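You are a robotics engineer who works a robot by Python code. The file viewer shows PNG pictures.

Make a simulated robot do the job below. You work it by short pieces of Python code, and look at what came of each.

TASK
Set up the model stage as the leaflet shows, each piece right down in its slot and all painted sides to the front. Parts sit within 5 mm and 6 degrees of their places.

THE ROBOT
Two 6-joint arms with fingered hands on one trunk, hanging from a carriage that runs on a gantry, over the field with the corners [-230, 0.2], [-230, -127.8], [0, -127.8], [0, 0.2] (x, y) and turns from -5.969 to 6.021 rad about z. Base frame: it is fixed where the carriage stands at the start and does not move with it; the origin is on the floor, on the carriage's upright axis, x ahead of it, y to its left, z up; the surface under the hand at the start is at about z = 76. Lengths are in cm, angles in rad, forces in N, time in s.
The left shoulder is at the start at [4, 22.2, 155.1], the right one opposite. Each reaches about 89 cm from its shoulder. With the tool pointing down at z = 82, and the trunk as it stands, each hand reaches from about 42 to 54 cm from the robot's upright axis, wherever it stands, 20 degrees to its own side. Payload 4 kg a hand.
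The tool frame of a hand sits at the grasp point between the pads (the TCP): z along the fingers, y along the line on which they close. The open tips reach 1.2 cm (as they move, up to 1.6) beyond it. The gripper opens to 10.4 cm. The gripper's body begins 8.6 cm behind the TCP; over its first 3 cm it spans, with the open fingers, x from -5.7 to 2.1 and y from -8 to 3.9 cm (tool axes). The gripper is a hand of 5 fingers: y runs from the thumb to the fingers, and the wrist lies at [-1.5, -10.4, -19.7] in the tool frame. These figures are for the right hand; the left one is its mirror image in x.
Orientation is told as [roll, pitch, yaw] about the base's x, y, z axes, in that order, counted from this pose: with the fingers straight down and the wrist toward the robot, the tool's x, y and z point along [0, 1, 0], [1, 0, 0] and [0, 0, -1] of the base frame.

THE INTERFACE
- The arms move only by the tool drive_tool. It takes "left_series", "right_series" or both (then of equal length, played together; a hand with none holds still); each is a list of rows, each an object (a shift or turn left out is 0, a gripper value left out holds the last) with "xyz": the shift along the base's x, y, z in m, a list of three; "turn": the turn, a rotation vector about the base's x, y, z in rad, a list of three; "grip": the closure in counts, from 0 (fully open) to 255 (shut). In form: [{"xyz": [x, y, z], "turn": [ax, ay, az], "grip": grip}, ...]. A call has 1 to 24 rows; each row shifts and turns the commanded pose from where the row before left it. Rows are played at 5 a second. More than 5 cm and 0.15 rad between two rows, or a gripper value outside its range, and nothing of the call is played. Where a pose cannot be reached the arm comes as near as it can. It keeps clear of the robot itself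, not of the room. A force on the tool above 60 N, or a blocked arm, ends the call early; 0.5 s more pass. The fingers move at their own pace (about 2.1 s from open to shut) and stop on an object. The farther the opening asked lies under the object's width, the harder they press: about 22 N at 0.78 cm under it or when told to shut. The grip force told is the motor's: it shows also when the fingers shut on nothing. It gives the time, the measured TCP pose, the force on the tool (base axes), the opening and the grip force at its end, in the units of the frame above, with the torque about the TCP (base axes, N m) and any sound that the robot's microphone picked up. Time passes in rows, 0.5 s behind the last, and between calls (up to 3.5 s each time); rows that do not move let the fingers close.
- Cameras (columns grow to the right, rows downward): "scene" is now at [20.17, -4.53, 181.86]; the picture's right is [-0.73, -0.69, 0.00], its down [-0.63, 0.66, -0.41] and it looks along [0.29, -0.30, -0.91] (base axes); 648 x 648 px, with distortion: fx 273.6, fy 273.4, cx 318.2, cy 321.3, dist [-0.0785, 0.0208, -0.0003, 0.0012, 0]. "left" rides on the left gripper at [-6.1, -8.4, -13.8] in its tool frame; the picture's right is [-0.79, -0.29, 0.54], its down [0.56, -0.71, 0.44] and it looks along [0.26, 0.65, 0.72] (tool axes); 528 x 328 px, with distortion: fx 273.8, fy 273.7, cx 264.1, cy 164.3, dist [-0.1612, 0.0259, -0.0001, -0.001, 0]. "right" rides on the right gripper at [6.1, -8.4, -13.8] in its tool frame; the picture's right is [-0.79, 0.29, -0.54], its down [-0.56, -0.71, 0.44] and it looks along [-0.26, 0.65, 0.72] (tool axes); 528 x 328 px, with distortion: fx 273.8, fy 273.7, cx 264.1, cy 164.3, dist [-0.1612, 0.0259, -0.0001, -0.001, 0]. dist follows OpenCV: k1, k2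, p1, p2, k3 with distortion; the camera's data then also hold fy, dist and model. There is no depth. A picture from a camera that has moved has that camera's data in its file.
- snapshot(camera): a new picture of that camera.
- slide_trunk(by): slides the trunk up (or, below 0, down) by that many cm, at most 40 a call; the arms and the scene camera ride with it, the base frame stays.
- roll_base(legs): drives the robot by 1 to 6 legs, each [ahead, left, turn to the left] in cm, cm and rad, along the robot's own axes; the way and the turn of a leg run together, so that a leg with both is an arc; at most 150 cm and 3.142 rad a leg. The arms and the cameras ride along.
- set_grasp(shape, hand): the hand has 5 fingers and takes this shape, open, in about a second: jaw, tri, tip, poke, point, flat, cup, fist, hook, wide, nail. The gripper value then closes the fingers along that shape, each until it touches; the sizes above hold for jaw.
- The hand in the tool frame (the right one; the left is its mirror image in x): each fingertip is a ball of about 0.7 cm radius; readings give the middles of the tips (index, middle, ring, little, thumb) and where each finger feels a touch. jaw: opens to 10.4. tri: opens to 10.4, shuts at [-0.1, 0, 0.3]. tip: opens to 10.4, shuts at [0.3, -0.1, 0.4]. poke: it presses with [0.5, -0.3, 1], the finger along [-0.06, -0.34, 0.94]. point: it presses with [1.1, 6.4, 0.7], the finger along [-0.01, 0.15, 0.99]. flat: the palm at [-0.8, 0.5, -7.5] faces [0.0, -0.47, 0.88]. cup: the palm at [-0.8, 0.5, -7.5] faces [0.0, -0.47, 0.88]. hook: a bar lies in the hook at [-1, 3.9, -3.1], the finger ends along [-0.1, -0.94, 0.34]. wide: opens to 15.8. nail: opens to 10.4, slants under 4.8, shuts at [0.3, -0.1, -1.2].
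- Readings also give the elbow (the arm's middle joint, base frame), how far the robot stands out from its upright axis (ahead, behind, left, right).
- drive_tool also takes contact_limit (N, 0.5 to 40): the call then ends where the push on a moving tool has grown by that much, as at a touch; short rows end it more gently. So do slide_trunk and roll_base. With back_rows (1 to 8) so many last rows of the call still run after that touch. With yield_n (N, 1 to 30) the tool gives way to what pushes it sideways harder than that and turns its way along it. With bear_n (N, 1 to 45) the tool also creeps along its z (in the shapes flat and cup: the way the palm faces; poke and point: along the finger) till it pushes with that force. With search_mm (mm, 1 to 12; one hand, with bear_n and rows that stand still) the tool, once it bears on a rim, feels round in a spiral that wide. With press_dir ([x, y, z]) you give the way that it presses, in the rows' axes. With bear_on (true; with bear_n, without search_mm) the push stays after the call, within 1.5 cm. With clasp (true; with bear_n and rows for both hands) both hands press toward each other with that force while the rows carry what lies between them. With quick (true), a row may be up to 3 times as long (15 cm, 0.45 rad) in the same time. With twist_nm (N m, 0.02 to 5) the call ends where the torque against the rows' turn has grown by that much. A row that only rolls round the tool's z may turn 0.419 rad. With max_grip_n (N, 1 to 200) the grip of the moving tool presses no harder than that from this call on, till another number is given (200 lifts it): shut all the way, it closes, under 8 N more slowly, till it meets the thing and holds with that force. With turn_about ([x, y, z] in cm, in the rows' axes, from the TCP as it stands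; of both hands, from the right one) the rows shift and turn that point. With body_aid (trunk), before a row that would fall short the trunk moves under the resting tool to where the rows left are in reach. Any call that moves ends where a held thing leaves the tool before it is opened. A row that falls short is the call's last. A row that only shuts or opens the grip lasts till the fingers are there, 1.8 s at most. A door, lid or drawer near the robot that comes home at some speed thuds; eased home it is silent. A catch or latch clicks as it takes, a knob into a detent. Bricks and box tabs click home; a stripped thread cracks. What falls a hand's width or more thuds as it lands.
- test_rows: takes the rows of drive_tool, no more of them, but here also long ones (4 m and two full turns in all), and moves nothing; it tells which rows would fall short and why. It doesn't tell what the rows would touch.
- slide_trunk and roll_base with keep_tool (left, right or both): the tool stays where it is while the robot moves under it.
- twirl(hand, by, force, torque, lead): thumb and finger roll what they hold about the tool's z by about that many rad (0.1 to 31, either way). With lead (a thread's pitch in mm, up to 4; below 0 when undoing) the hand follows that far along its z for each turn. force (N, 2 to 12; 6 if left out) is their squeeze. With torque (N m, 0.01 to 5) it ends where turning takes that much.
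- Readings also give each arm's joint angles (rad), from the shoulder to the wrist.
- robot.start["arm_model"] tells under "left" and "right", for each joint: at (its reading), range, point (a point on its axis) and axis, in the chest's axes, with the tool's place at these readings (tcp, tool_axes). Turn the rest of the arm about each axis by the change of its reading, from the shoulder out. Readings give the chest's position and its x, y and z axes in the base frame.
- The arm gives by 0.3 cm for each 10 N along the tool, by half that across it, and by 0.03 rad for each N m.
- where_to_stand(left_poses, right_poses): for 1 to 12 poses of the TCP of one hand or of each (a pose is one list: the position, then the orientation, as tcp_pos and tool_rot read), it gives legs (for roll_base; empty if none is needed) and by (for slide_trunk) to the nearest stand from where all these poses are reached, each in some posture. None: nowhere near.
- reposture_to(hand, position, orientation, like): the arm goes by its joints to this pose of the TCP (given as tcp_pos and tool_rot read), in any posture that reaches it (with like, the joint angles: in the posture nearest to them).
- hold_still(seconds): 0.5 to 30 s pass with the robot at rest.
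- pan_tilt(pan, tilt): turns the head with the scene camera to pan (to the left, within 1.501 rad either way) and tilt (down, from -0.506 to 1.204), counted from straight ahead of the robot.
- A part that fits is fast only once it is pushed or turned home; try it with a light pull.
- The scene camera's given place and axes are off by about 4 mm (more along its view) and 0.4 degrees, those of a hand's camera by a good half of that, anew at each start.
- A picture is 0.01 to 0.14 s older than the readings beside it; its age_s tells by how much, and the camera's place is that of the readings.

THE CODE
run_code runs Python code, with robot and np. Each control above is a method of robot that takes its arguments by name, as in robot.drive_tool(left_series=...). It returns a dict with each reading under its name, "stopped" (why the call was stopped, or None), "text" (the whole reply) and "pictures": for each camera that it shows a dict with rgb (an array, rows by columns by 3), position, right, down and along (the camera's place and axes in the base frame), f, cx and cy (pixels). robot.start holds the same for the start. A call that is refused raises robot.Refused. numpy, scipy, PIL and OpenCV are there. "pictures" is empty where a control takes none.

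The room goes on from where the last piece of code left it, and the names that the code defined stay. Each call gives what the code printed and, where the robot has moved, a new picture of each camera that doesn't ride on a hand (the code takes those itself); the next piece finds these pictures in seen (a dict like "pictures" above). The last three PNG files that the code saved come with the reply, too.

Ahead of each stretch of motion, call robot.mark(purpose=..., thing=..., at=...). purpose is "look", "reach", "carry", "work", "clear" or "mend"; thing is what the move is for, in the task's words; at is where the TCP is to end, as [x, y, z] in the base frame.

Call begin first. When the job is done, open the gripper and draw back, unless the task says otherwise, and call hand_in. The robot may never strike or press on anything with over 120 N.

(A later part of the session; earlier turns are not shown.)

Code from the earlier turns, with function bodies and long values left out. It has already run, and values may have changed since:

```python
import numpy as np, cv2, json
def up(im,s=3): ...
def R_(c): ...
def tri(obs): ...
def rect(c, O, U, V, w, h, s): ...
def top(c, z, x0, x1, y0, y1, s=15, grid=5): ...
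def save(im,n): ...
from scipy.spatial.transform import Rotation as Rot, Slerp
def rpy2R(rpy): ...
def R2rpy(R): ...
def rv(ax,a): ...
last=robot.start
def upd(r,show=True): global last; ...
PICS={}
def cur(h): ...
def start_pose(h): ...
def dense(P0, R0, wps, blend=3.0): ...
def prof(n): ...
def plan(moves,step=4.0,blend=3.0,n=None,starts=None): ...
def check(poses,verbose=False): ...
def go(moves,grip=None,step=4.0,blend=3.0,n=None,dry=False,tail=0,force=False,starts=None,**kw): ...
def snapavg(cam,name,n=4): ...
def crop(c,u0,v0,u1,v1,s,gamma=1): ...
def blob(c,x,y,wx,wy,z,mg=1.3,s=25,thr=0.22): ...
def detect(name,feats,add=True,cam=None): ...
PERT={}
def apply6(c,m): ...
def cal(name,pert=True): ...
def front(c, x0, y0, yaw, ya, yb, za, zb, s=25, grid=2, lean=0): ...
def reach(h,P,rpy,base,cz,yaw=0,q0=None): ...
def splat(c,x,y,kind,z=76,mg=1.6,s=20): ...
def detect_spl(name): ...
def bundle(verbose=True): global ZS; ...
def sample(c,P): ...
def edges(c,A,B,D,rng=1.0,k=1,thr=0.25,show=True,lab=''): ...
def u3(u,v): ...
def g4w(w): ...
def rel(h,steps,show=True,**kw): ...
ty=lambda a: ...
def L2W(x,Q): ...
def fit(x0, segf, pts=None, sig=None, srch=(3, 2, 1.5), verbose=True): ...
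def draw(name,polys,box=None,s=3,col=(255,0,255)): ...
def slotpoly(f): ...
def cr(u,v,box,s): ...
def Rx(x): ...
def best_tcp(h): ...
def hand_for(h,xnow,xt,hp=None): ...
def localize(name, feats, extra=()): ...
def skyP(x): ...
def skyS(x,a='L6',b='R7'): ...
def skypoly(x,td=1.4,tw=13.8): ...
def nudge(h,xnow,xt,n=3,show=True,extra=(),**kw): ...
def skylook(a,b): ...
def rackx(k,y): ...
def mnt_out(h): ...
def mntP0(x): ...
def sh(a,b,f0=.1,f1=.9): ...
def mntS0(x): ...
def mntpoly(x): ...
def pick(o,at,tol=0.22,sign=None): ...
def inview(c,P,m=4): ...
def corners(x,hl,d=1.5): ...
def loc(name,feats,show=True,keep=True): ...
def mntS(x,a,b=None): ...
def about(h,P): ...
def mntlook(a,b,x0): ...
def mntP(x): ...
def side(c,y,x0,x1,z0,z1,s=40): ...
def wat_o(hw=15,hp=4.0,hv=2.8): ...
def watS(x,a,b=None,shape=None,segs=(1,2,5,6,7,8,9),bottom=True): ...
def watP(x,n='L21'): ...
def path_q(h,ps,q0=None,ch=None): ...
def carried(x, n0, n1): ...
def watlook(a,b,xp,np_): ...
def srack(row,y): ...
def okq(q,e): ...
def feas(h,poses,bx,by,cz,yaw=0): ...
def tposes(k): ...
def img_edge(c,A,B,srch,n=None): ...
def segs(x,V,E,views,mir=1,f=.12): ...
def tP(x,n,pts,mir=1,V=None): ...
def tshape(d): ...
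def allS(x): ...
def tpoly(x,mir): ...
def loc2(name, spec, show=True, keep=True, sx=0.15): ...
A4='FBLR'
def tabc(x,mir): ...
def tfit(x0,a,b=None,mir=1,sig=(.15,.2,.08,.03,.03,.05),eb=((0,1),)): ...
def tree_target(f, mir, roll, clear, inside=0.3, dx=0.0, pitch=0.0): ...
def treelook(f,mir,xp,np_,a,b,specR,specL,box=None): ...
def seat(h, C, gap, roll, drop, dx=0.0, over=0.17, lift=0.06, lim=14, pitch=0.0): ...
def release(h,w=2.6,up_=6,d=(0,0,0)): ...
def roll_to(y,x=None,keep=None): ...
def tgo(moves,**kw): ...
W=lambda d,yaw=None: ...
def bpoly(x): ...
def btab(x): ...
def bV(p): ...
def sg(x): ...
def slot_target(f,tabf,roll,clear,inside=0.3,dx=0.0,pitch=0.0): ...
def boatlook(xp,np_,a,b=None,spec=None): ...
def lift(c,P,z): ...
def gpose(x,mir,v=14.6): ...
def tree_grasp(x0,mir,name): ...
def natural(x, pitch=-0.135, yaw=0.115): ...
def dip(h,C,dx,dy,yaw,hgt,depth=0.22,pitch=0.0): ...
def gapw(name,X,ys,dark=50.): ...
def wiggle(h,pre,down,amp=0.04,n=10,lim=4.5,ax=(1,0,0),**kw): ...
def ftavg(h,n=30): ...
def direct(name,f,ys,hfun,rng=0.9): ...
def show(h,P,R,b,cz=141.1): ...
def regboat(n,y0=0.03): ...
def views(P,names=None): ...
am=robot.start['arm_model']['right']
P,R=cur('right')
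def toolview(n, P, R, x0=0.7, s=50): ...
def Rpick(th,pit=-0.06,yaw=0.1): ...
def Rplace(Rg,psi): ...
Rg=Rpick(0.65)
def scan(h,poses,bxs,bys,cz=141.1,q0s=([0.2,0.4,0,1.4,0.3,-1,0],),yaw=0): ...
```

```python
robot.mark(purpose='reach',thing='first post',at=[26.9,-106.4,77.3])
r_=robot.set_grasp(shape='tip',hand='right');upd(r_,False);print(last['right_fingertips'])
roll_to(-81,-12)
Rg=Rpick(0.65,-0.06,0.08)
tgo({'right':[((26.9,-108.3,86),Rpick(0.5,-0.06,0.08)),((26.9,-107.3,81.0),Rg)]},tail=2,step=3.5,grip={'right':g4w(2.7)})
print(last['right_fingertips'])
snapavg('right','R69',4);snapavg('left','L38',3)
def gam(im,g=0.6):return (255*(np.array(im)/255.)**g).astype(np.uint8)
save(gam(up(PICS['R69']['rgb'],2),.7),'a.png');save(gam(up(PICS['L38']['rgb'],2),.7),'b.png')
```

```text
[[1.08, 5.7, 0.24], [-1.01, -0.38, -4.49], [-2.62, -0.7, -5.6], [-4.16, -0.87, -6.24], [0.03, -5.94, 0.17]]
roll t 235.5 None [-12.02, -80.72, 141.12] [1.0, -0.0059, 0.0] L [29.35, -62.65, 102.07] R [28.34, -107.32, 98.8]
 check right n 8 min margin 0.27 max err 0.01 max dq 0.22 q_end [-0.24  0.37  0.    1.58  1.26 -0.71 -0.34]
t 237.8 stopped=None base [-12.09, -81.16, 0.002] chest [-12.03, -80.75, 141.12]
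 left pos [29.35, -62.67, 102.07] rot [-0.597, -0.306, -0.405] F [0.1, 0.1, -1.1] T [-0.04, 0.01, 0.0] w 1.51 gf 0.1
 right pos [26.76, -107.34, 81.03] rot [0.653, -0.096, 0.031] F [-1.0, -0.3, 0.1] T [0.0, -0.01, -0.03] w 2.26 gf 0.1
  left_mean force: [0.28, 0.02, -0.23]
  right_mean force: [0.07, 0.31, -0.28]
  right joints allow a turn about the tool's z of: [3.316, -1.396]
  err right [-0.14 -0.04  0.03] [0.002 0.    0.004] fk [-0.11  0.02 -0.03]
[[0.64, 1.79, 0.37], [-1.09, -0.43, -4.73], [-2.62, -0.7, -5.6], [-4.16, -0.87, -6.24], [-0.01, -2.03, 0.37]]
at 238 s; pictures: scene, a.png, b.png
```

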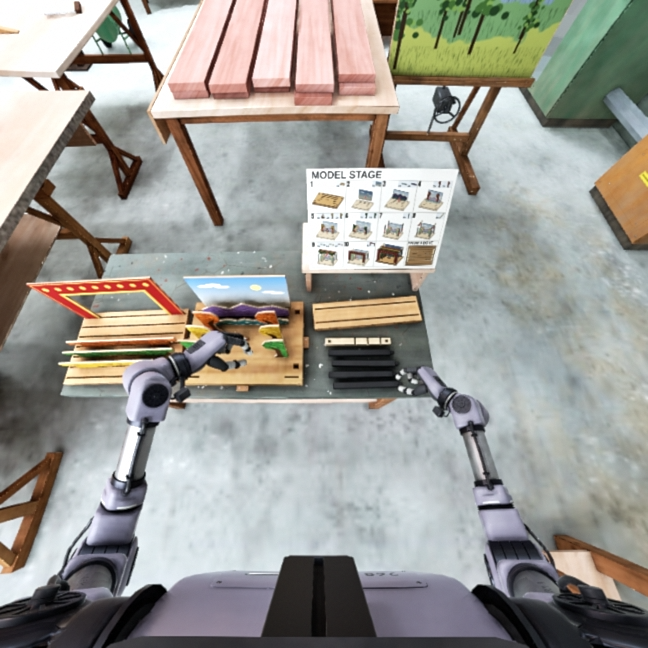

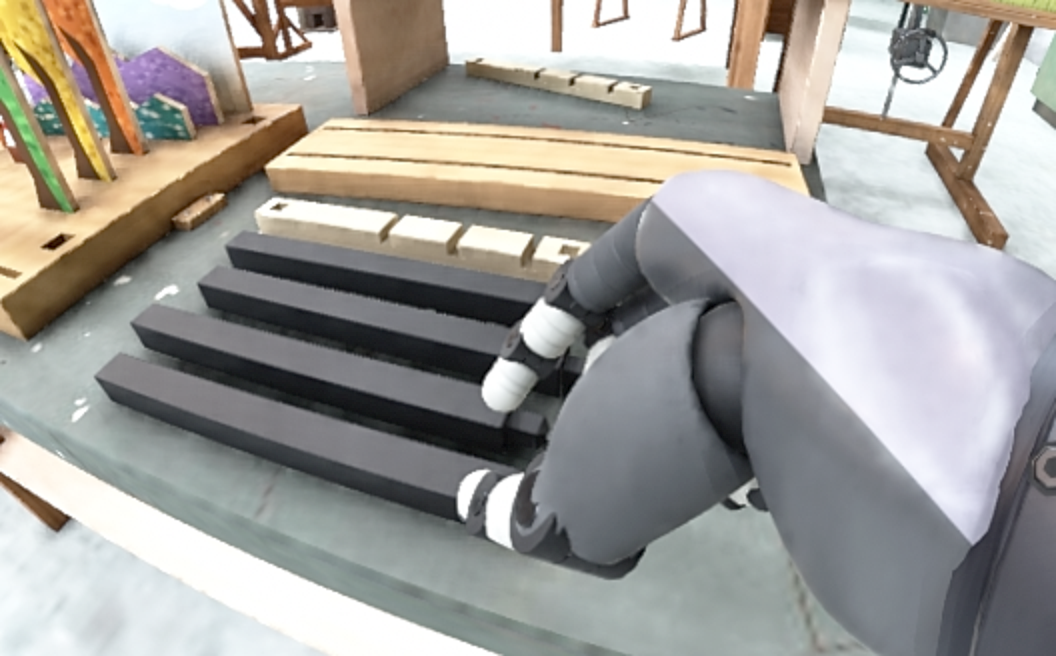

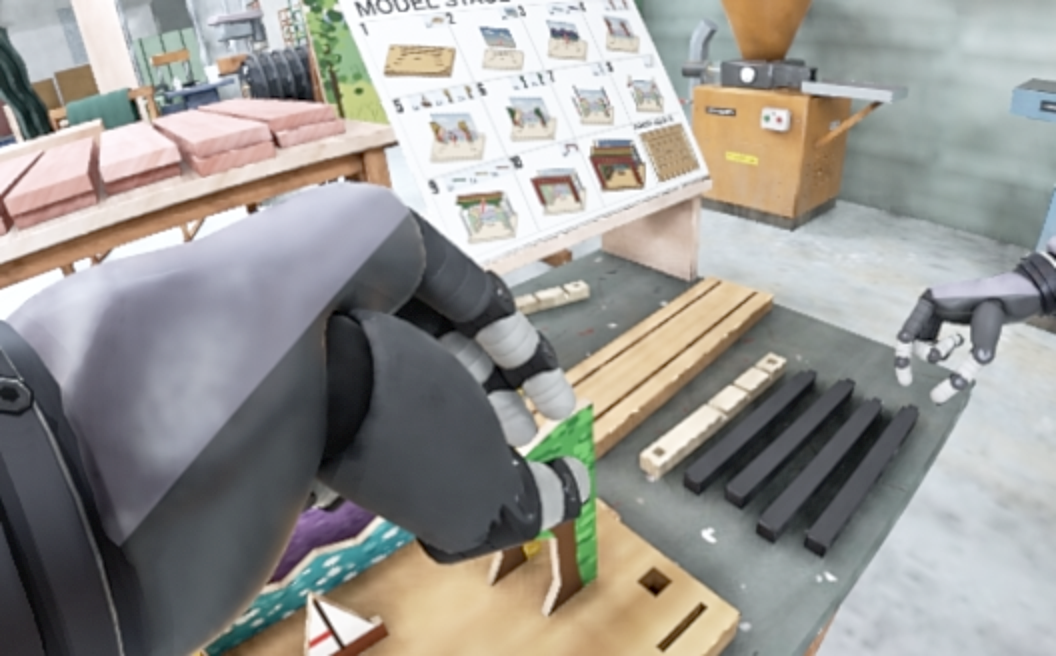

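```python
loc2('L38',{'hFR':A4,'pR':A4})
for n,f in (('R69','a.png'),('L38','b.png')):
    save(gam(top(cal(n),77.7,22,46,-112,-80,32,grid=2)),f);print(n,cal(n)['position'])
# post frame: origin bottom centre, a (world x when lying), b, axis t toward tenon
def postR(x): return Rot.from_euler('xyz',x[3:6]).as_matrix()
def PW(x,Q): return np.array(Q,float)@postR(x).T+x[:3]
def lying(x0,y0,yaw,zt=75.9,w=1.8): return np.r_[x0,y0,zt+w/2,np.pi/2,0,yaw]   # local z -> -y, local y -> +z
def pedges(x,w,L,names,lst,t0=.05,t1=.9):
    o=[];h=w/2
    for n in names:
        for e in lst[n] if isinstance(lst,dict) else lst:
            if e[0]=='l':o.append((n,*PW(x,[[e[1]*h,e[2]*h,L*t0],[e[1]*h,e[2]*h,L*(e[3] if len(e)>3 else t1)]])))
            elif e[0]=='bx':o.append((n,*PW(x,[[-.7*h,e[1]*h,0],[.7*h,e[1]*h,0]])))
            elif e[0]=='by':o.append((n,*PW(x,[[e[1]*h,-.7*h,0],[e[1]*h,.7*h,0]])))
    return o
def pbox(x,w=1.8,L=21.1):
    h=w/2;sq=np.array([[h,h],[h,-h],[-h,-h],[-h,h],[h,h]])
    return [PW(x,np.c_[sq,np.full(5,z)]) for z in (0,L)]+[PW(x,[[a,b,0],[a,b,L]]) for a,b in sq[:4]]+[PW(x,np.c_[sq*.55,np.full(5,L+1.3)])]
lst={'R69':[('l',1,1,.7),('l',-1,1,.7),('l',-1,-1,.7),('bx',1),('by',-1)],'L38':[('l',1,1),('l',-1,1),('l',1,-1,.1),('bx',1),('bx',-1),('by',-1)]}
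lst['L38'].pop(2)
def sgp(p):return pedges(lying(p[0],p[1],p[2],p[3],p[4]),p[4],21.1,['R69','L38'],lst)
p4=fit([26.7,-86.0,0.011,75.9,1.8,0],sgp,sig=(.3,.3,.02,.2,.1,1),srch=(3,2,1.5))
x4=lying(*p4[:5])
save(gam(draw('R69',pbox(x4,p4[4]),(30,150,290,300),4)),'c.png')
```

```text
L38 off [-0.04  0.09 -0.01] hFRF 0.02 hFRB -0.00 hFRL -0.01 hFRR 0.01 pRF -0.00 pRB -0.01 pRR -0.00
R69 [  17.29198037 -111.1748455    94.54675282]
L38 [ 18.94255484 -55.09887526 113.68852693]
fit [ 2.6633e+01 -8.5666e+01  1.5000e-02  7.5955e+01  1.7950e+00  0.0000e+00] 
 sd [0.022 0.067 0.001 0.039 0.009 1.   ]
  res ['R69:12 -0.06/0.20', 'R69:12 0.15/0.05', 'R69:12 -0.16/0.07', 'R69:1 0.08/0.00', 'R69:1 0.02/0.00', 'L38:9 -0.09/0.05', 'L38:8 0.29/0.14', 'L38:1 0.91/0.00', 'L38:1 -0.73/0.00', 'L38:1 -0.37/0.00']
at 238 s; pictures: a.png, b.png, c.png
```

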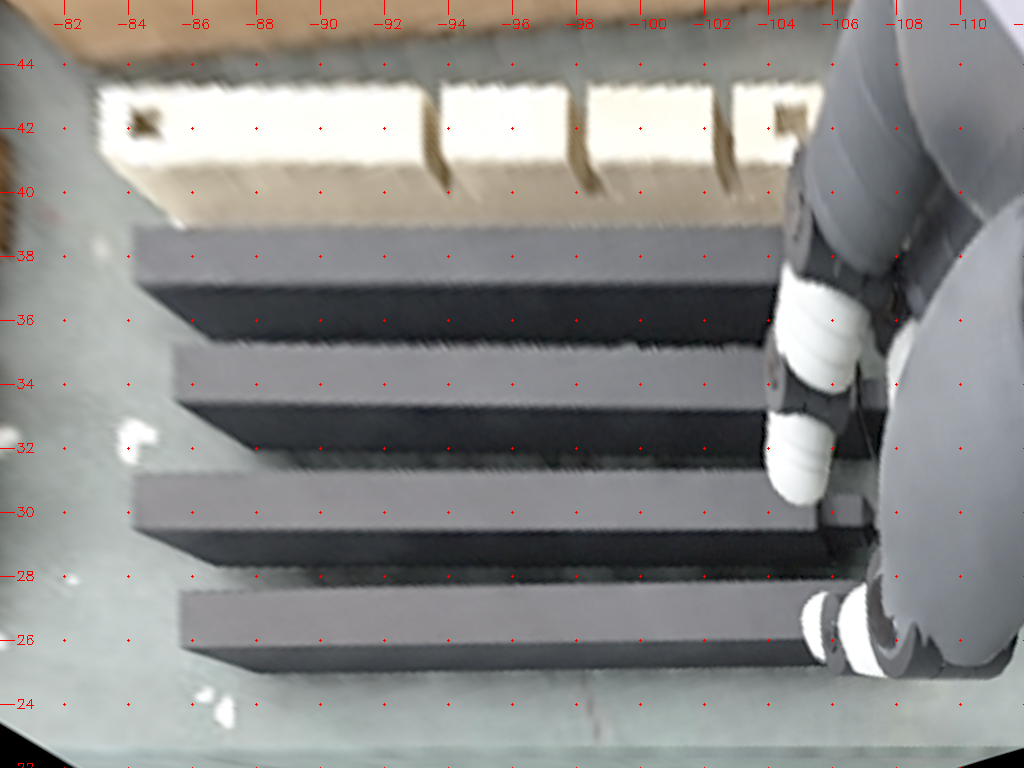

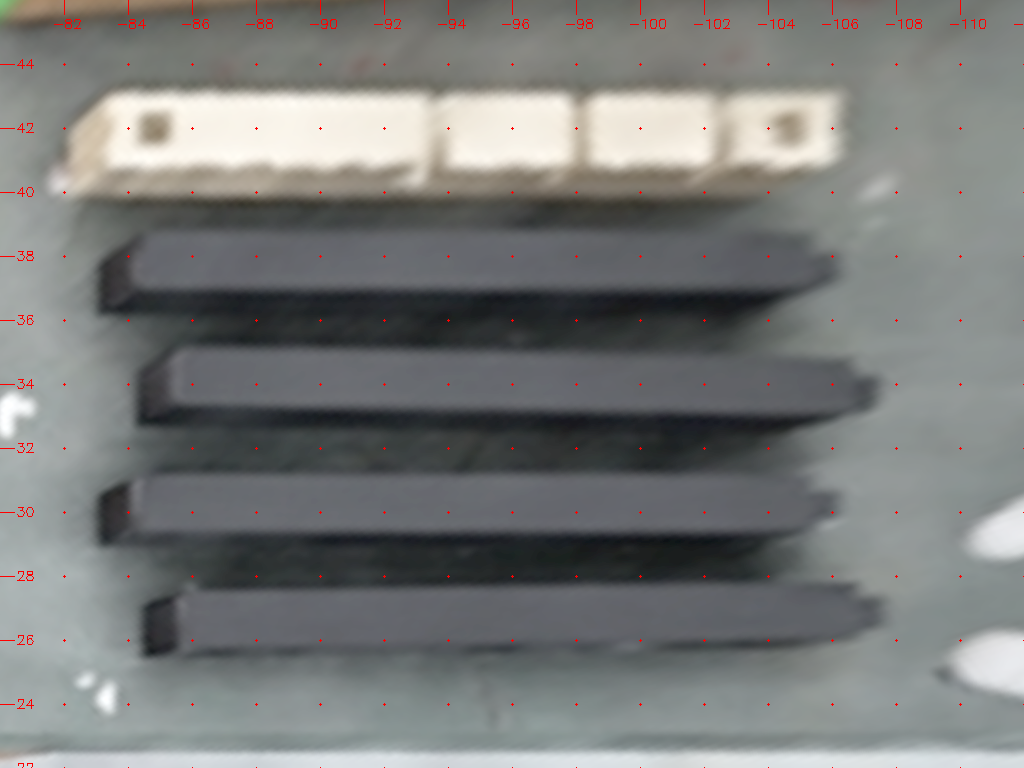

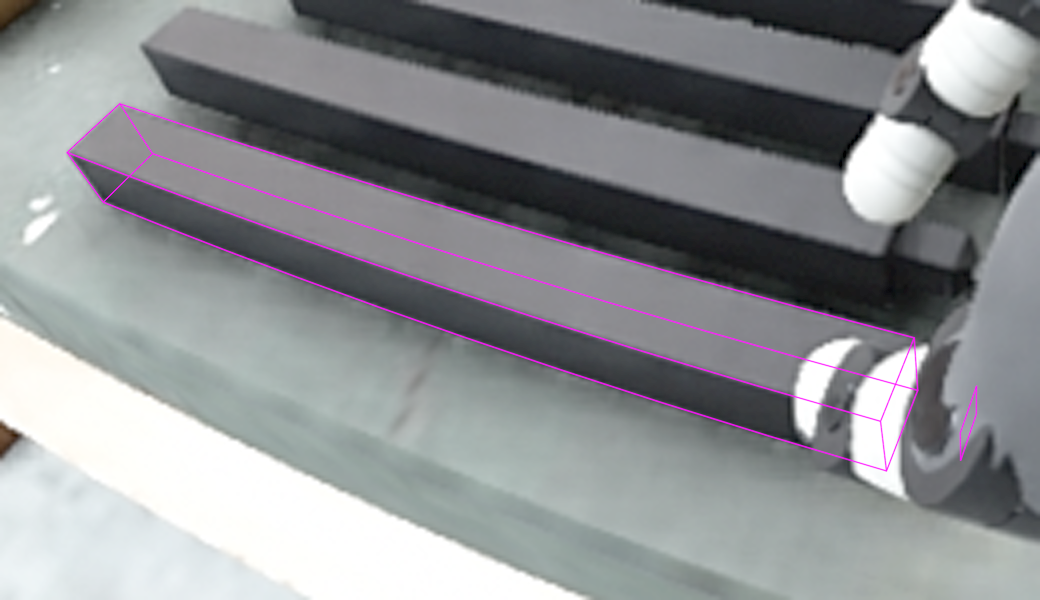

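```python
P,R=cur('right')
save(toolview('L38',P,R),'a.png')
a=tri([('R69',(501/2,392/2)),('L38',(905/2,378/2))]) if 0 else None
save(gam(crop(cal('L38'),430,120,528,215,8),.7),'b.png');save(gam(crop(cal('R69'),220,100,340,230,6),.7),'c.png')
```

```text
at 238 s; pictures: a.png, b.png, c.png
```

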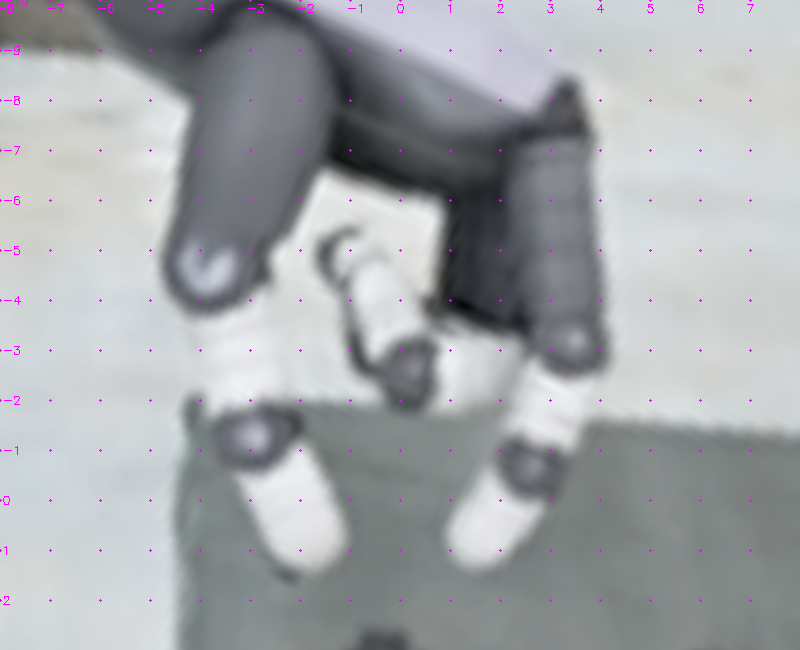

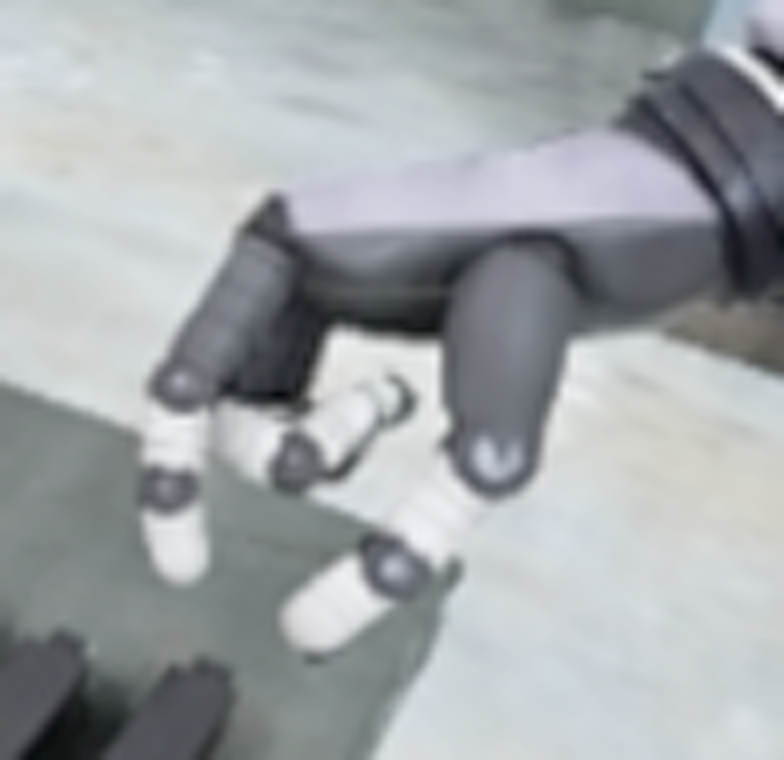

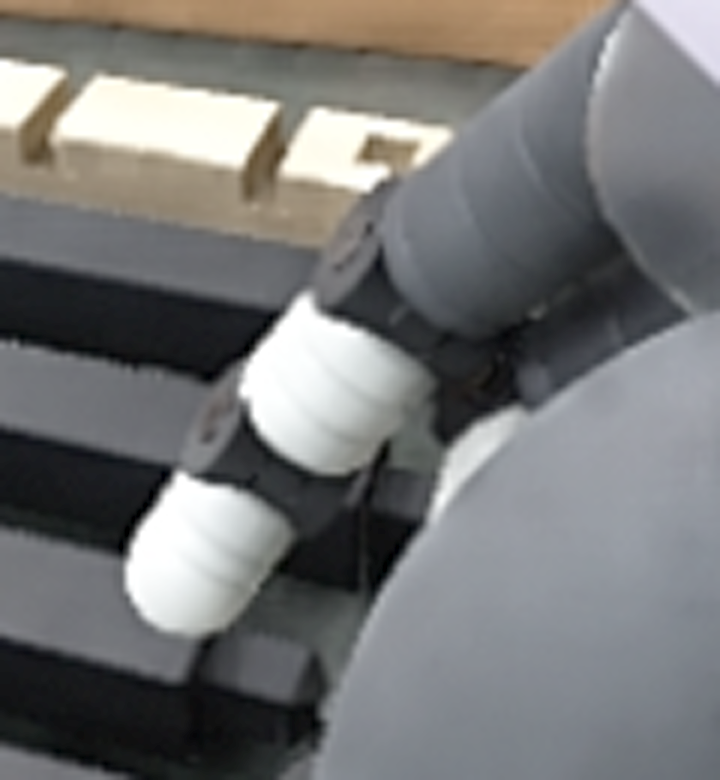

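```python
MT=np.array([0.31,-0.1,0.37]);PL=21.35
def post_grasp(p,th=0.68,pit=-0.07,back=0.85,hgt=1.2):
    x=lying(p[0],p[1],p[2],75.95);M=PW(x,[[0,hgt-0.9,PL-back]])[0]
    R=rv([0,0,1],p[2])@rv([1,0,0],th)@rpy2R([0,pit,-0.185]);return M-R@MT,R,M
Pg,Rg,M=post_grasp(p4);print(Pg,R2rpy(Rg),M)
r_=tgo({'right':[(Pg+[0,-0.15,1.9],Rg),(Pg,Rg)]},step=1.2,blend=0.8,tail=2,contact_limit=4)
snapavg('right','R70',3);snapavg('left','L39',3)
save(gam(crop(cal('L39'),400,140,500,240,8),.7),'b.png');save(gam(crop(cal('R70'),160,130,340,290,5),.6),'c.png')
```

```text
[  26.96004204 -106.6476671    77.24229137] [ 0.66774438  0.06103327 -0.17328799] [  26.93727489 -106.16396889   77.15      ]
 check right n 10 min margin 0.66 max err 0.01 max dq 0.06 q_end [-0.21  0.26  0.    1.49  1.   -0.66 -0.05]
t 240.6 stopped=None base [-12.09, -81.16, 0.002] chest [-12.03, -80.75, 141.12]
 left pos [29.35, -62.68, 102.08] rot [-0.597, -0.306, -0.405] F [0.0, -0.1, -0.4] T [0.02, 0.0, 0.02] w 1.51 gf 0.1
 right pos [27.03, -106.61, 77.1] rot [0.666, 0.063, -0.172] F [0.0, 0.9, -0.2] T [-0.01, 0.01, 0.0] w 2.62 gf 0.0
  left_mean force: [0.38, 0.38, 0.24]
  right_mean force: [-0.02, 0.5, 0.13]
  right joints allow a turn about the tool's z of: [2.793, -1.222]
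  err right [ 0.07  0.04 -0.14] [-0.001  0.002  0.001] fk [-0.    0.01 -0.09]
at 241 s; pictures: scene, b.png, c.png
```

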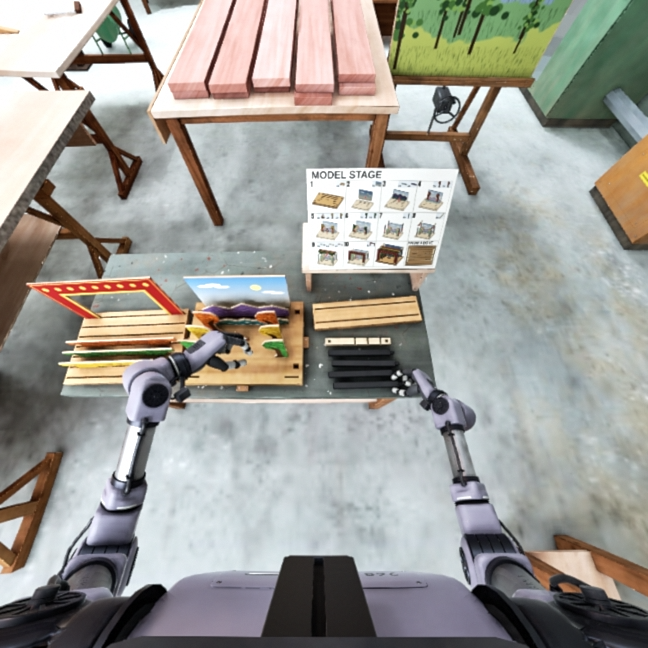

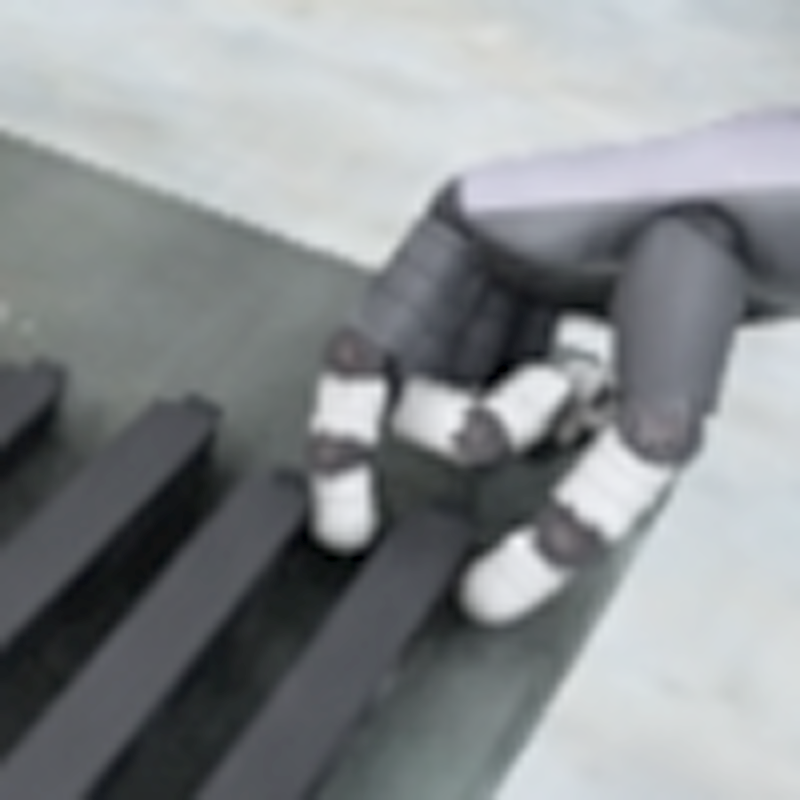

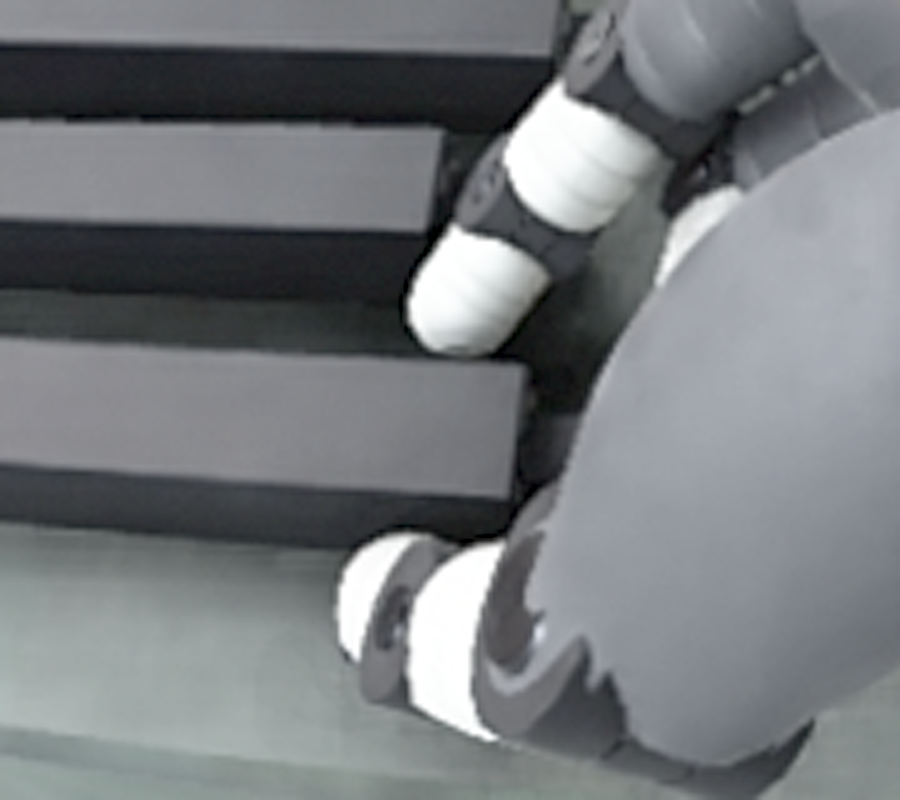

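```python
P,R=cur('right');print((np.array(last['right_fingertips'])@R.T+P).round(2))
rel('right',[{'g':255},{}])
P,R=cur('right');print((np.array(last['right_fingertips'])@R.T+P).round(2));print(last['right_fingertips'])
snapavg('right','R71',4);snapavg('left','L40',3)
lst={'R71':[('l',1,1,.8),('l',-1,1,.8),('l',-1,-1,.8),('bx',1),('by',-1)]}
def sgx(n,lst):return lambda x:pedges(x,1.8,PL,n,lst)
xp=fit(x4,sgx(['R71'],lst),sig=(.2,.2,.03,.005,.03,.02),srch=(3,2,1.5))
save(gam(draw('R71',pbox(xp,1.8,PL),(0,100,340,300),3)),'c.png');save(gam(crop(cal('L40'),400,140,500,240,8),.7),'b.png')
```

```text
[[  29.13 -106.15   77.14]
 [  26.15 -110.29   80.17]
 [  25.59 -111.86   79.9 ]
 [  25.1  -113.51   79.49]
 [  25.05 -106.04   76.93]]
t 242.3 stop=None right [27.06, -106.6, 77.15] [0.668, 0.066, -0.173] F [0.1, 0.7, 3.9] T [0.04, 0.03, 0.01] w 1.34 gf 21.8
    left_mean force [0.16, 0.21, -0.15]
    right_mean force [-0.33, 0.21, 1.15]
    right_touch [[0.49, 0.62, 0.3], None, None, None, [-0.08, -0.98, 0.3]]
[[  28.25 -106.23   77.22]
 [  26.2  -110.74   80.84]
 [  25.55 -112.38   80.53]
 [  25.04 -113.74   79.85]
 [  25.65 -106.39   76.96]]
[[0.53, 1.1, 0.24], [-1.04, -0.38, -5.5], [-2.6, -0.72, -6.31], [-4.16, -0.94, -6.65], [-0.21, -1.41, 0.2]]
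fit [ 2.6377e+01 -8.5670e+01  7.6849e+01  1.5710e+00 -5.2000e-02  2.7000e-02] 
 sd [0.035 0.2   0.03  0.005 0.018 0.003]
  res ['R71:3 -0.05/0.53', 'R71:2 -0.32/0.61', 'R71:6 0.06/0.91', 'R71:0 0.00/0.00', 'R71:0 0.00/0.00']
at 242 s; pictures: scene, c.png, b.png
```

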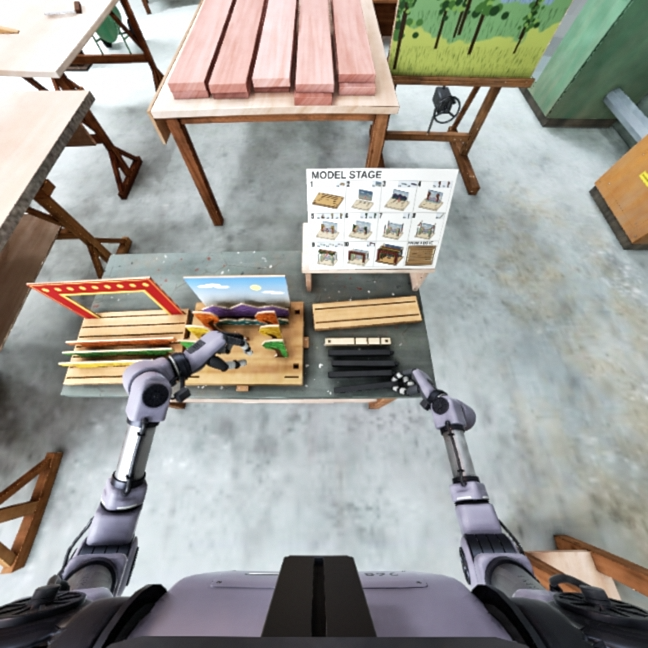

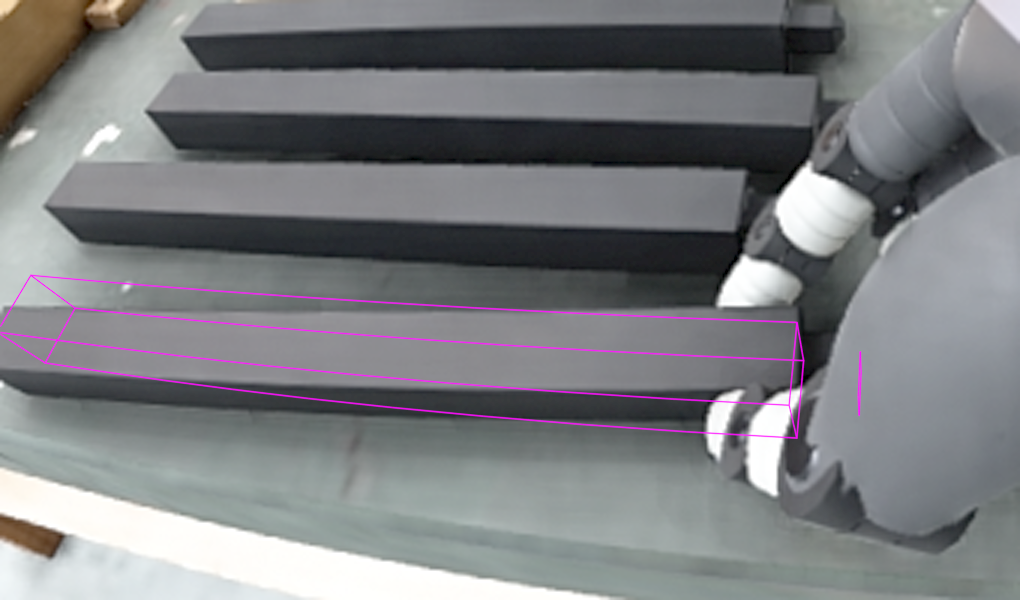

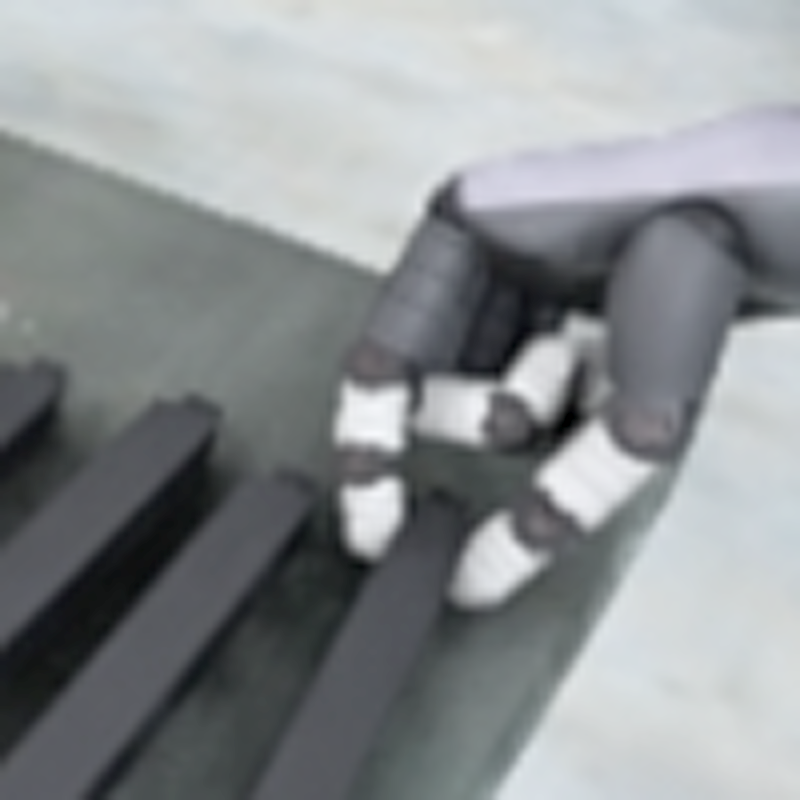

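```python
x0=np.r_[25.3,-85.75,76.85,np.pi/2,0,0.082]
lst={'R71':[('l',1,1,.8),('l',-1,1,.8),('l',-1,-1,.8)],'L40':[('l',1,1,.8),('l',-1,1,.8),('bx',1),('bx',-1),('by',-1)]}
PERT['L40']=PERT['L38'];loc2('L40',{'hFR':A4,'pR':A4})
xp=fit(x0,sgx(['R71','L40'],lst),sig=(.3,.2,.1,.01,.05,.03),srch=(4,2.5,1.5))
save(gam(draw('R71',pbox(xp,1.8,PL),(0,100,340,300),3)),'c.png');save(gam(draw('L40',pbox(xp,1.8,PL),(380,170,490,300),7),.7),'b.png')
print(PW(xp,[[0,0,PL-0.85]]))
```

```text
L40 off [-0.04  0.09 -0.01] hFRF 0.03 hFRB -0.00 hFRL -0.01 hFRR 0.01 pRF -0.00 pRB -0.01 pRR -0.00
fit [ 25.157 -85.693  77.2     1.573  -0.087   0.094] 
 sd [0.044 0.144 0.077 0.007 0.006 0.003]
  res ['R71:12 -0.48/0.38', 'R71:11 0.21/0.05', 'R71:12 0.14/0.13', 'L40:8 -0.79/0.10', 'L40:6 -0.07/0.41', 'L40:1 1.09/0.00', 'L40:1 -0.62/0.00', 'L40:1 -0.25/0.00']
[[  27.08795853 -106.10133954   77.14803501]]
at 242 s; pictures: c.png, b.png
```

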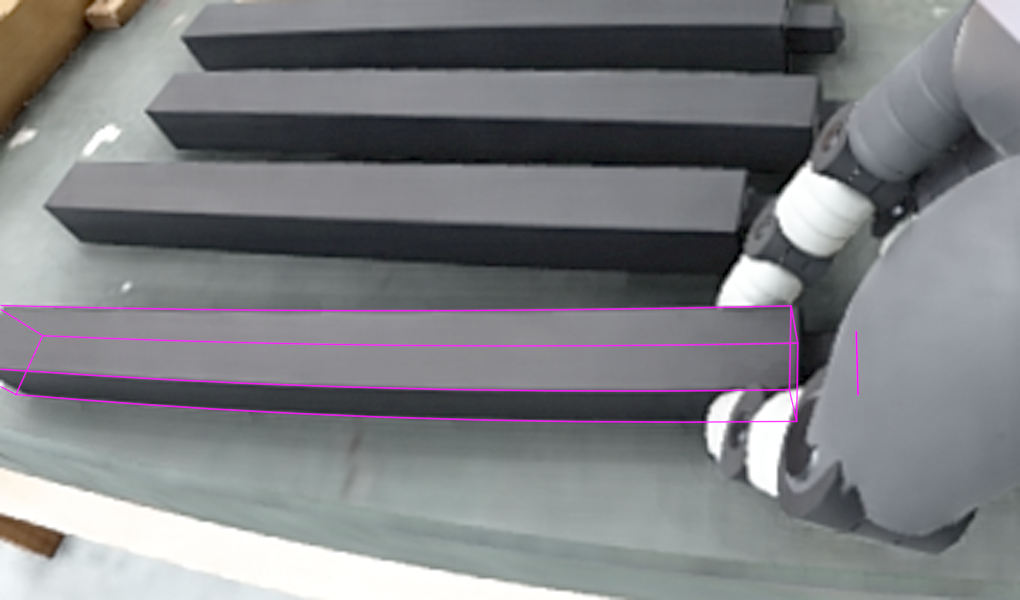

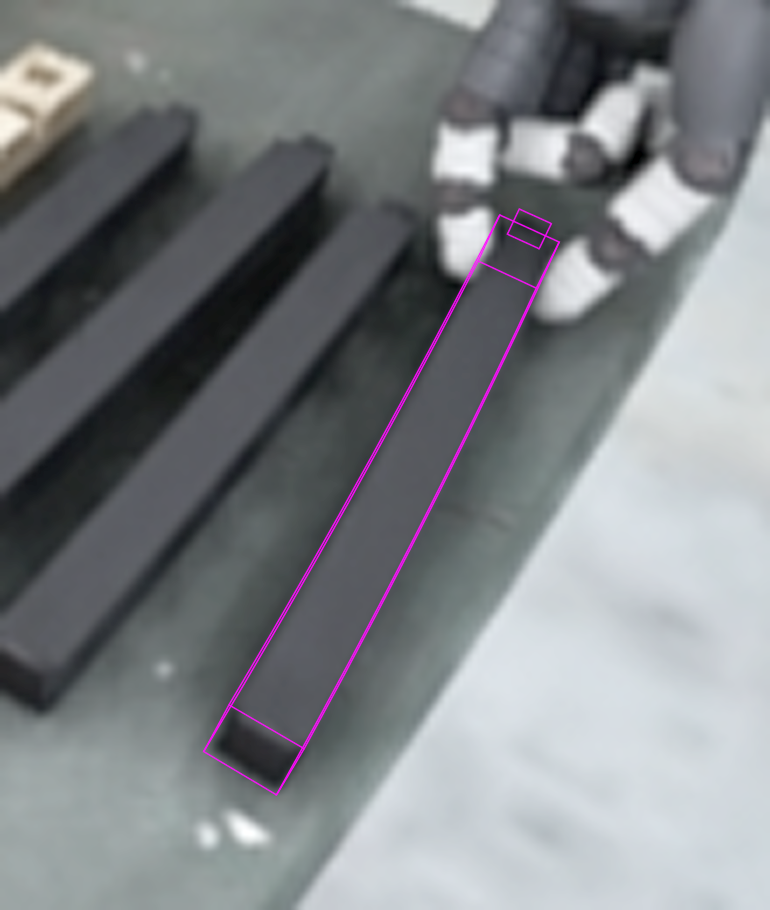

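```python
def RP(x):return Rot.from_euler('xyz',x[3:6]).as_matrix()
def inhand(x):
    P,R=cur('right');return R.T@(x[:3]-P),R.T@RP(x)
def hand_from(ih,Pb,Rp,loc=(0,0,0)):
    # Pb: world place of post-local point loc
    R=Rp@ih[1].T;o=np.array(Pb,float)-Rp@np.array(loc,float);return o-R@ih[0],R
def standup(xp,end,psi=np.pi/2,lean=np.eye(3)):
    ih=inhand(xp);loc=(0,0,PL-0.85);M0=PW(xp,[loc])[0];end=np.array(end,float);W=[]
    for s in (0.12,0.25,0.4,0.55,0.7,0.85,1.0):
        e=np.pi/2*min(1,s/0.9) if s<0.8 else np.pi/2*(0.94 if s<1 else 1)
        w=np.clip((s-0.3)/0.7,0,1)
        Rp=rv([0,0,1],xp[5]*(1-s)+psi*w)@rv([0,1,0],xp[4]*max(0,1-2*s))@rv([1,0,0],np.pi/2-e)
        if s==1:Rp=lean@Rp
        z=M0[2]+20.5*np.sin(e)+0.4+(end[2]-M0[2]-20.9)*s**1.5
        W.append(hand_from(ih,(M0[0]+(end[0]-M0[0])*w**2,M0[1]+(end[1]-M0[1])*s,z),Rp,loc))
    return ih,W
ih,W=standup(xp,(33,-100,103))
rows,poses=plan({'right':W},4.0,2.0,None,None);check(poses,True)
```

```text
[  27.1 -106.4   78.2] [-0.23  0.24  0.    1.55  0.86 -0.67  0.04] 0.0
[  27.1 -106.1   80.4] [-0.27  0.19  0.    1.68  0.61 -0.72  0.18] 0.0
[  27.  -105.6   83.3] [-0.3   0.1   0.    1.81  0.33 -0.8   0.27] 0.0
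[  27.  -105.2   86.1] [-0.31 -0.    0.    1.91  0.1  -0.9   0.28] 0.0
[  27.1 -104.8   88.4] [-0.31 -0.08  0.    1.98 -0.02 -0.97  0.19] 0.0
[  27.2 -104.4   90.5] [-0.3  -0.14  0.    2.03 -0.1  -1.02  0.04] 0.0
[  27.3 -104.    92.4] [-0.29 -0.21  0.    2.08 -0.16 -1.06 -0.12] 0.0
[  27.5 -103.7   93.8] [-0.29 -0.25  0.    2.12 -0.16 -1.07 -0.28] 0.0
[  27.7 -103.4   95.2] [-0.29 -0.29  0.    2.16 -0.16 -1.07 -0.44] 0.0
[  27.9 -103.    96.6] [-0.29 -0.32  0.    2.2  -0.14 -1.08 -0.61] 0.0
[  28.3 -102.7   97.7] [-0.3  -0.34  0.    2.23 -0.09 -1.06 -0.76] 0.0
[  28.6 -102.4   98.8] [-0.32 -0.34  0.    2.26 -0.03 -1.04 -0.91] 0.0
[  29.  -102.1   99.8] [-0.33 -0.33  0.    2.3   0.05 -1.04 -1.05] 0.0
[  29.5 -101.8  100.6] [-0.34 -0.29  0.    2.32  0.15 -1.01 -1.17] 0.0
[  30.  -101.5  101.3] [-0.36 -0.23  0.    2.33  0.27 -0.98 -1.27] 0.0
[  30.5 -101.2  102. ] [-0.37 -0.15  0.    2.34  0.4  -0.95 -1.37] 0.0
[  31.2 -100.8  102.6] [-0.36 -0.04  0.    2.34  0.54 -0.93 -1.44] 0.0
[  32.  -100.5  103. ] [-0.33  0.09  0.    2.32  0.71 -0.92 -1.49] 0.0
[  32.7 -100.2  103.3] [-0.3   0.18  0.    2.29  0.84 -0.92 -1.54] 0.0
[  33.  -100.1  103.5] [-0.29  0.22  0.    2.28  0.9  -0.91 -1.57] 0.0
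 check right n 20 min margin 0.06 max err 0.00 max dq 0.28 q_end [-0.29  0.22  0.    2.28  0.9  -0.91 -1.57]
at 242 s; pictures: none, as the robot has not moved
```

```python
def standup(xp,end,psi=np.pi/2,lean=np.eye(3),bow=5.0):
    ih=inhand(xp);loc=(0,0,PL-0.85);M0=PW(xp,[loc])[0];end=np.array(end,float);W=[]
    for s in (0.12,0.25,0.4,0.55,0.7,0.85,1.0):
        e=np.pi/2*min(1,s/0.9) if s<0.8 else np.pi/2*(0.94 if s<1 else 1)
        w=np.clip((s-0.25)/0.75,0,1)
        Rp=rv([0,0,1],xp[5]*(1-s)+psi*w)@rv([0,1,0],xp[4]*max(0,1-2*s))@rv([1,0,0],np.pi/2-e)
        if s==1:Rp=lean@Rp
        z=M0[2]+20.5*np.sin(e)+0.4+(end[2]-M0[2]-20.9)*s**1.2
        W.append(hand_from(ih,(M0[0]+(end[0]-M0[0])*w**2,M0[1]+(end[1]-M0[1])*s-bow*np.sin(np.pi*s**1.3),z),Rp,loc))
    return ih,W
ih,W=standup(xp,(34,-104,103),bow=6)
rows,poses=plan({'right':W},4.0,2.0,None,None);check(poses,True)
for P,R in poses['right'][::2]:print((P+R@ih[0]).round(1),end=' ')
print(robot.test_rows(right_series=rows['right'][:24])['text'])
```

```text
[  27.1 -106.8   78.2] [-0.23  0.25  0.    1.55  0.87 -0.67  0.04] 0.0
[  27.1 -107.2   80.6] [-0.27  0.22  0.    1.68  0.64 -0.71  0.18] 0.0
[  27.  -107.9   83.5] [-0.31  0.18  0.    1.81  0.39 -0.79  0.29] 0.0
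[  27.  -108.7   86.4] [-0.32  0.13  0.    1.91  0.19 -0.88  0.34] 0.0
[  27.1 -109.3   88.5] [-0.32  0.12  0.    1.97  0.12 -0.95  0.27] 0.0
[  27.2 -109.8   90.2] [-0.31  0.13  0.    2.03  0.12 -1.    0.15] 0.0
[  27.4 -110.3   92. ] [-0.31  0.13  0.    2.08  0.12 -1.05  0.04] 0.0
[  27.6 -110.7   93.6] [-0.31  0.14  0.    2.12  0.12 -1.07 -0.08] 0.0
[  27.9 -110.9   95. ] [-0.31  0.15  0.    2.16  0.13 -1.08 -0.2 ] 0.0
[  28.2 -111.1   96.5] [-0.31  0.16  0.    2.2   0.14 -1.08 -0.31] 0.0
[  28.5 -111.    97.7] [-0.32  0.17  0.    2.23  0.17 -1.05 -0.43] 0.0
[  29.  -110.7   98.8] [-0.34  0.18  0.    2.26  0.21 -1.   -0.55] 0.0
[  29.4 -110.5   99.9] [-0.36  0.21  0.    2.28  0.26 -0.96 -0.66] 0.0
[  29.9 -110.   100.8] [-0.37  0.23  0.    2.3   0.33 -0.9  -0.78] 0.0
[  30.5 -109.1  101.4] [-0.39  0.26  0.    2.3   0.42 -0.83 -0.91] 0.0
[  31.1 -108.3  102.1] [-0.39  0.3   0.    2.3   0.52 -0.77 -1.05] 0.0
[  31.9 -107.2  102.7] [-0.39  0.34  0.    2.29  0.66 -0.73 -1.2 ] 0.0
[  32.9 -105.7  103.1] [-0.35  0.39  0.    2.27  0.84 -0.74 -1.35] 0.0
[  33.6 -104.6  103.4] [-0.31  0.42  0.    2.24  0.98 -0.76 -1.47] 0.0
[  34.  -104.1  103.5] [-0.29  0.43  0.    2.23  1.04 -0.78 -1.52] 0.0
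 check right n 20 min margin 0.21 max err 0.00 max dq 0.25 q_end [-0.29  0.43  0.    2.23  1.04 -0.78 -1.52]
[ 25.3 -85.9  77.4] [ 25.8 -87.7  78. ] [ 25.1 -90.9  78.6] [ 22.4 -94.6  79. ] [ 21.1 -98.5  79.5] [  21.2 -102.4   80. ] [  23.1 -105.3   80.5] [  26.3 -106.8   81. ] [  30.3 -106.7   81.7] [  33.4 -104.5   82.4] every row is in reach
right fingertips at the last pose, as now bent (base frame): [[34.0, -102.8, 103.2], [30.2, -105.0, 107.5], [30.4, -105.8, 109.1], [31.0, -106.5, 110.5], [34.1, -105.4, 103.1]]
at 242 s; pictures: scene
```

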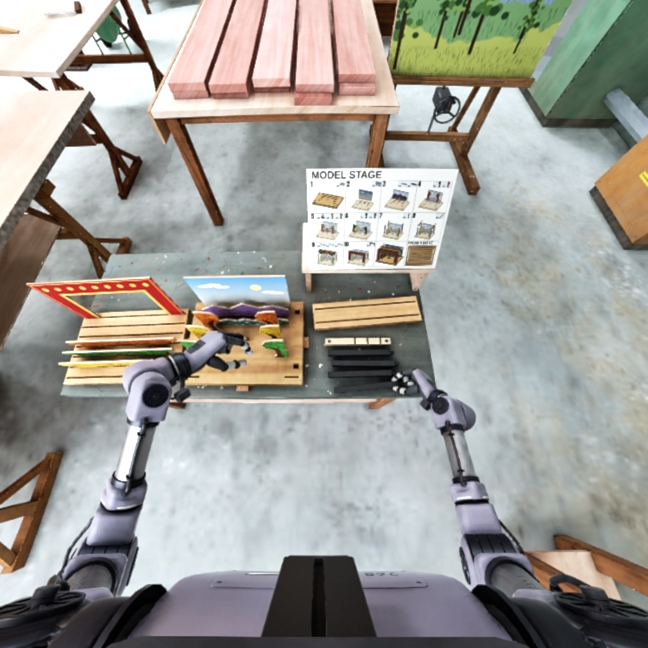

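```python
robot.mark(purpose='carry',thing='first post (back right)',at=[52.8,-73.5,100])
go({'right':W},step=4.0,blend=2.0,tail=1)
snapavg('right','R72',4);snapavg('left','L41',3)
def pcarried(x,n0,n1):
    a,b=cal(n0),cal(n1);D=R_(b).T@R_(a)
    return np.r_[b['position']+D@(x[:3]-a['position']),Rot.from_matrix(D@RP(x)).as_euler('xyz')]
xq=pcarried(xp,'R71','R72');print(xq)
save(gam(draw('R72',pbox(xq,1.8,PL),None,2),.7),'a.png');save(gam(draw('L41',pbox(xq,1.8,PL),None,2),.7),'b.png')
```

```text
check right n 20 min margin 0.21 max err 0.00 max dq 0.25 q_end [-0.29  0.43  0.    2.23  1.04 -0.78 -1.52]
t 246.7 stopped=None base [-12.09, -81.16, 0.002] chest [-12.02, -80.75, 141.12]
 left pos [29.36, -62.68, 102.08] rot [-0.597, -0.306, -0.405] F [-0.6, 0.7, -0.6] T [0.02, -0.01, 0.01] w 1.51 gf 0.0
 right pos [34.15, -104.12, 103.43] rot [-0.887, -0.267, 1.419] F [0.1, -0.6, -0.4] T [-0.01, 0.04, -0.01] w 1.2 gf 21.8
  right_touch: [[0.64, 0.78, 0.37], None, None, None, [0.12, -0.9, 0.2]]
  right joints allow a turn about the tool's z of: [1.396, -1.571]
  err right [ 0.16 -0.05 -0.06] [0.    0.    0.003] fk [-0.07  0.03  0.01]
[ 3.41596345e+01 -1.04095912e+02  8.26518110e+01 -6.55773281e-05
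 -2.99707936e-04  1.57197605e+00]
at 247 s; pictures: scene, a.png, b.png
```

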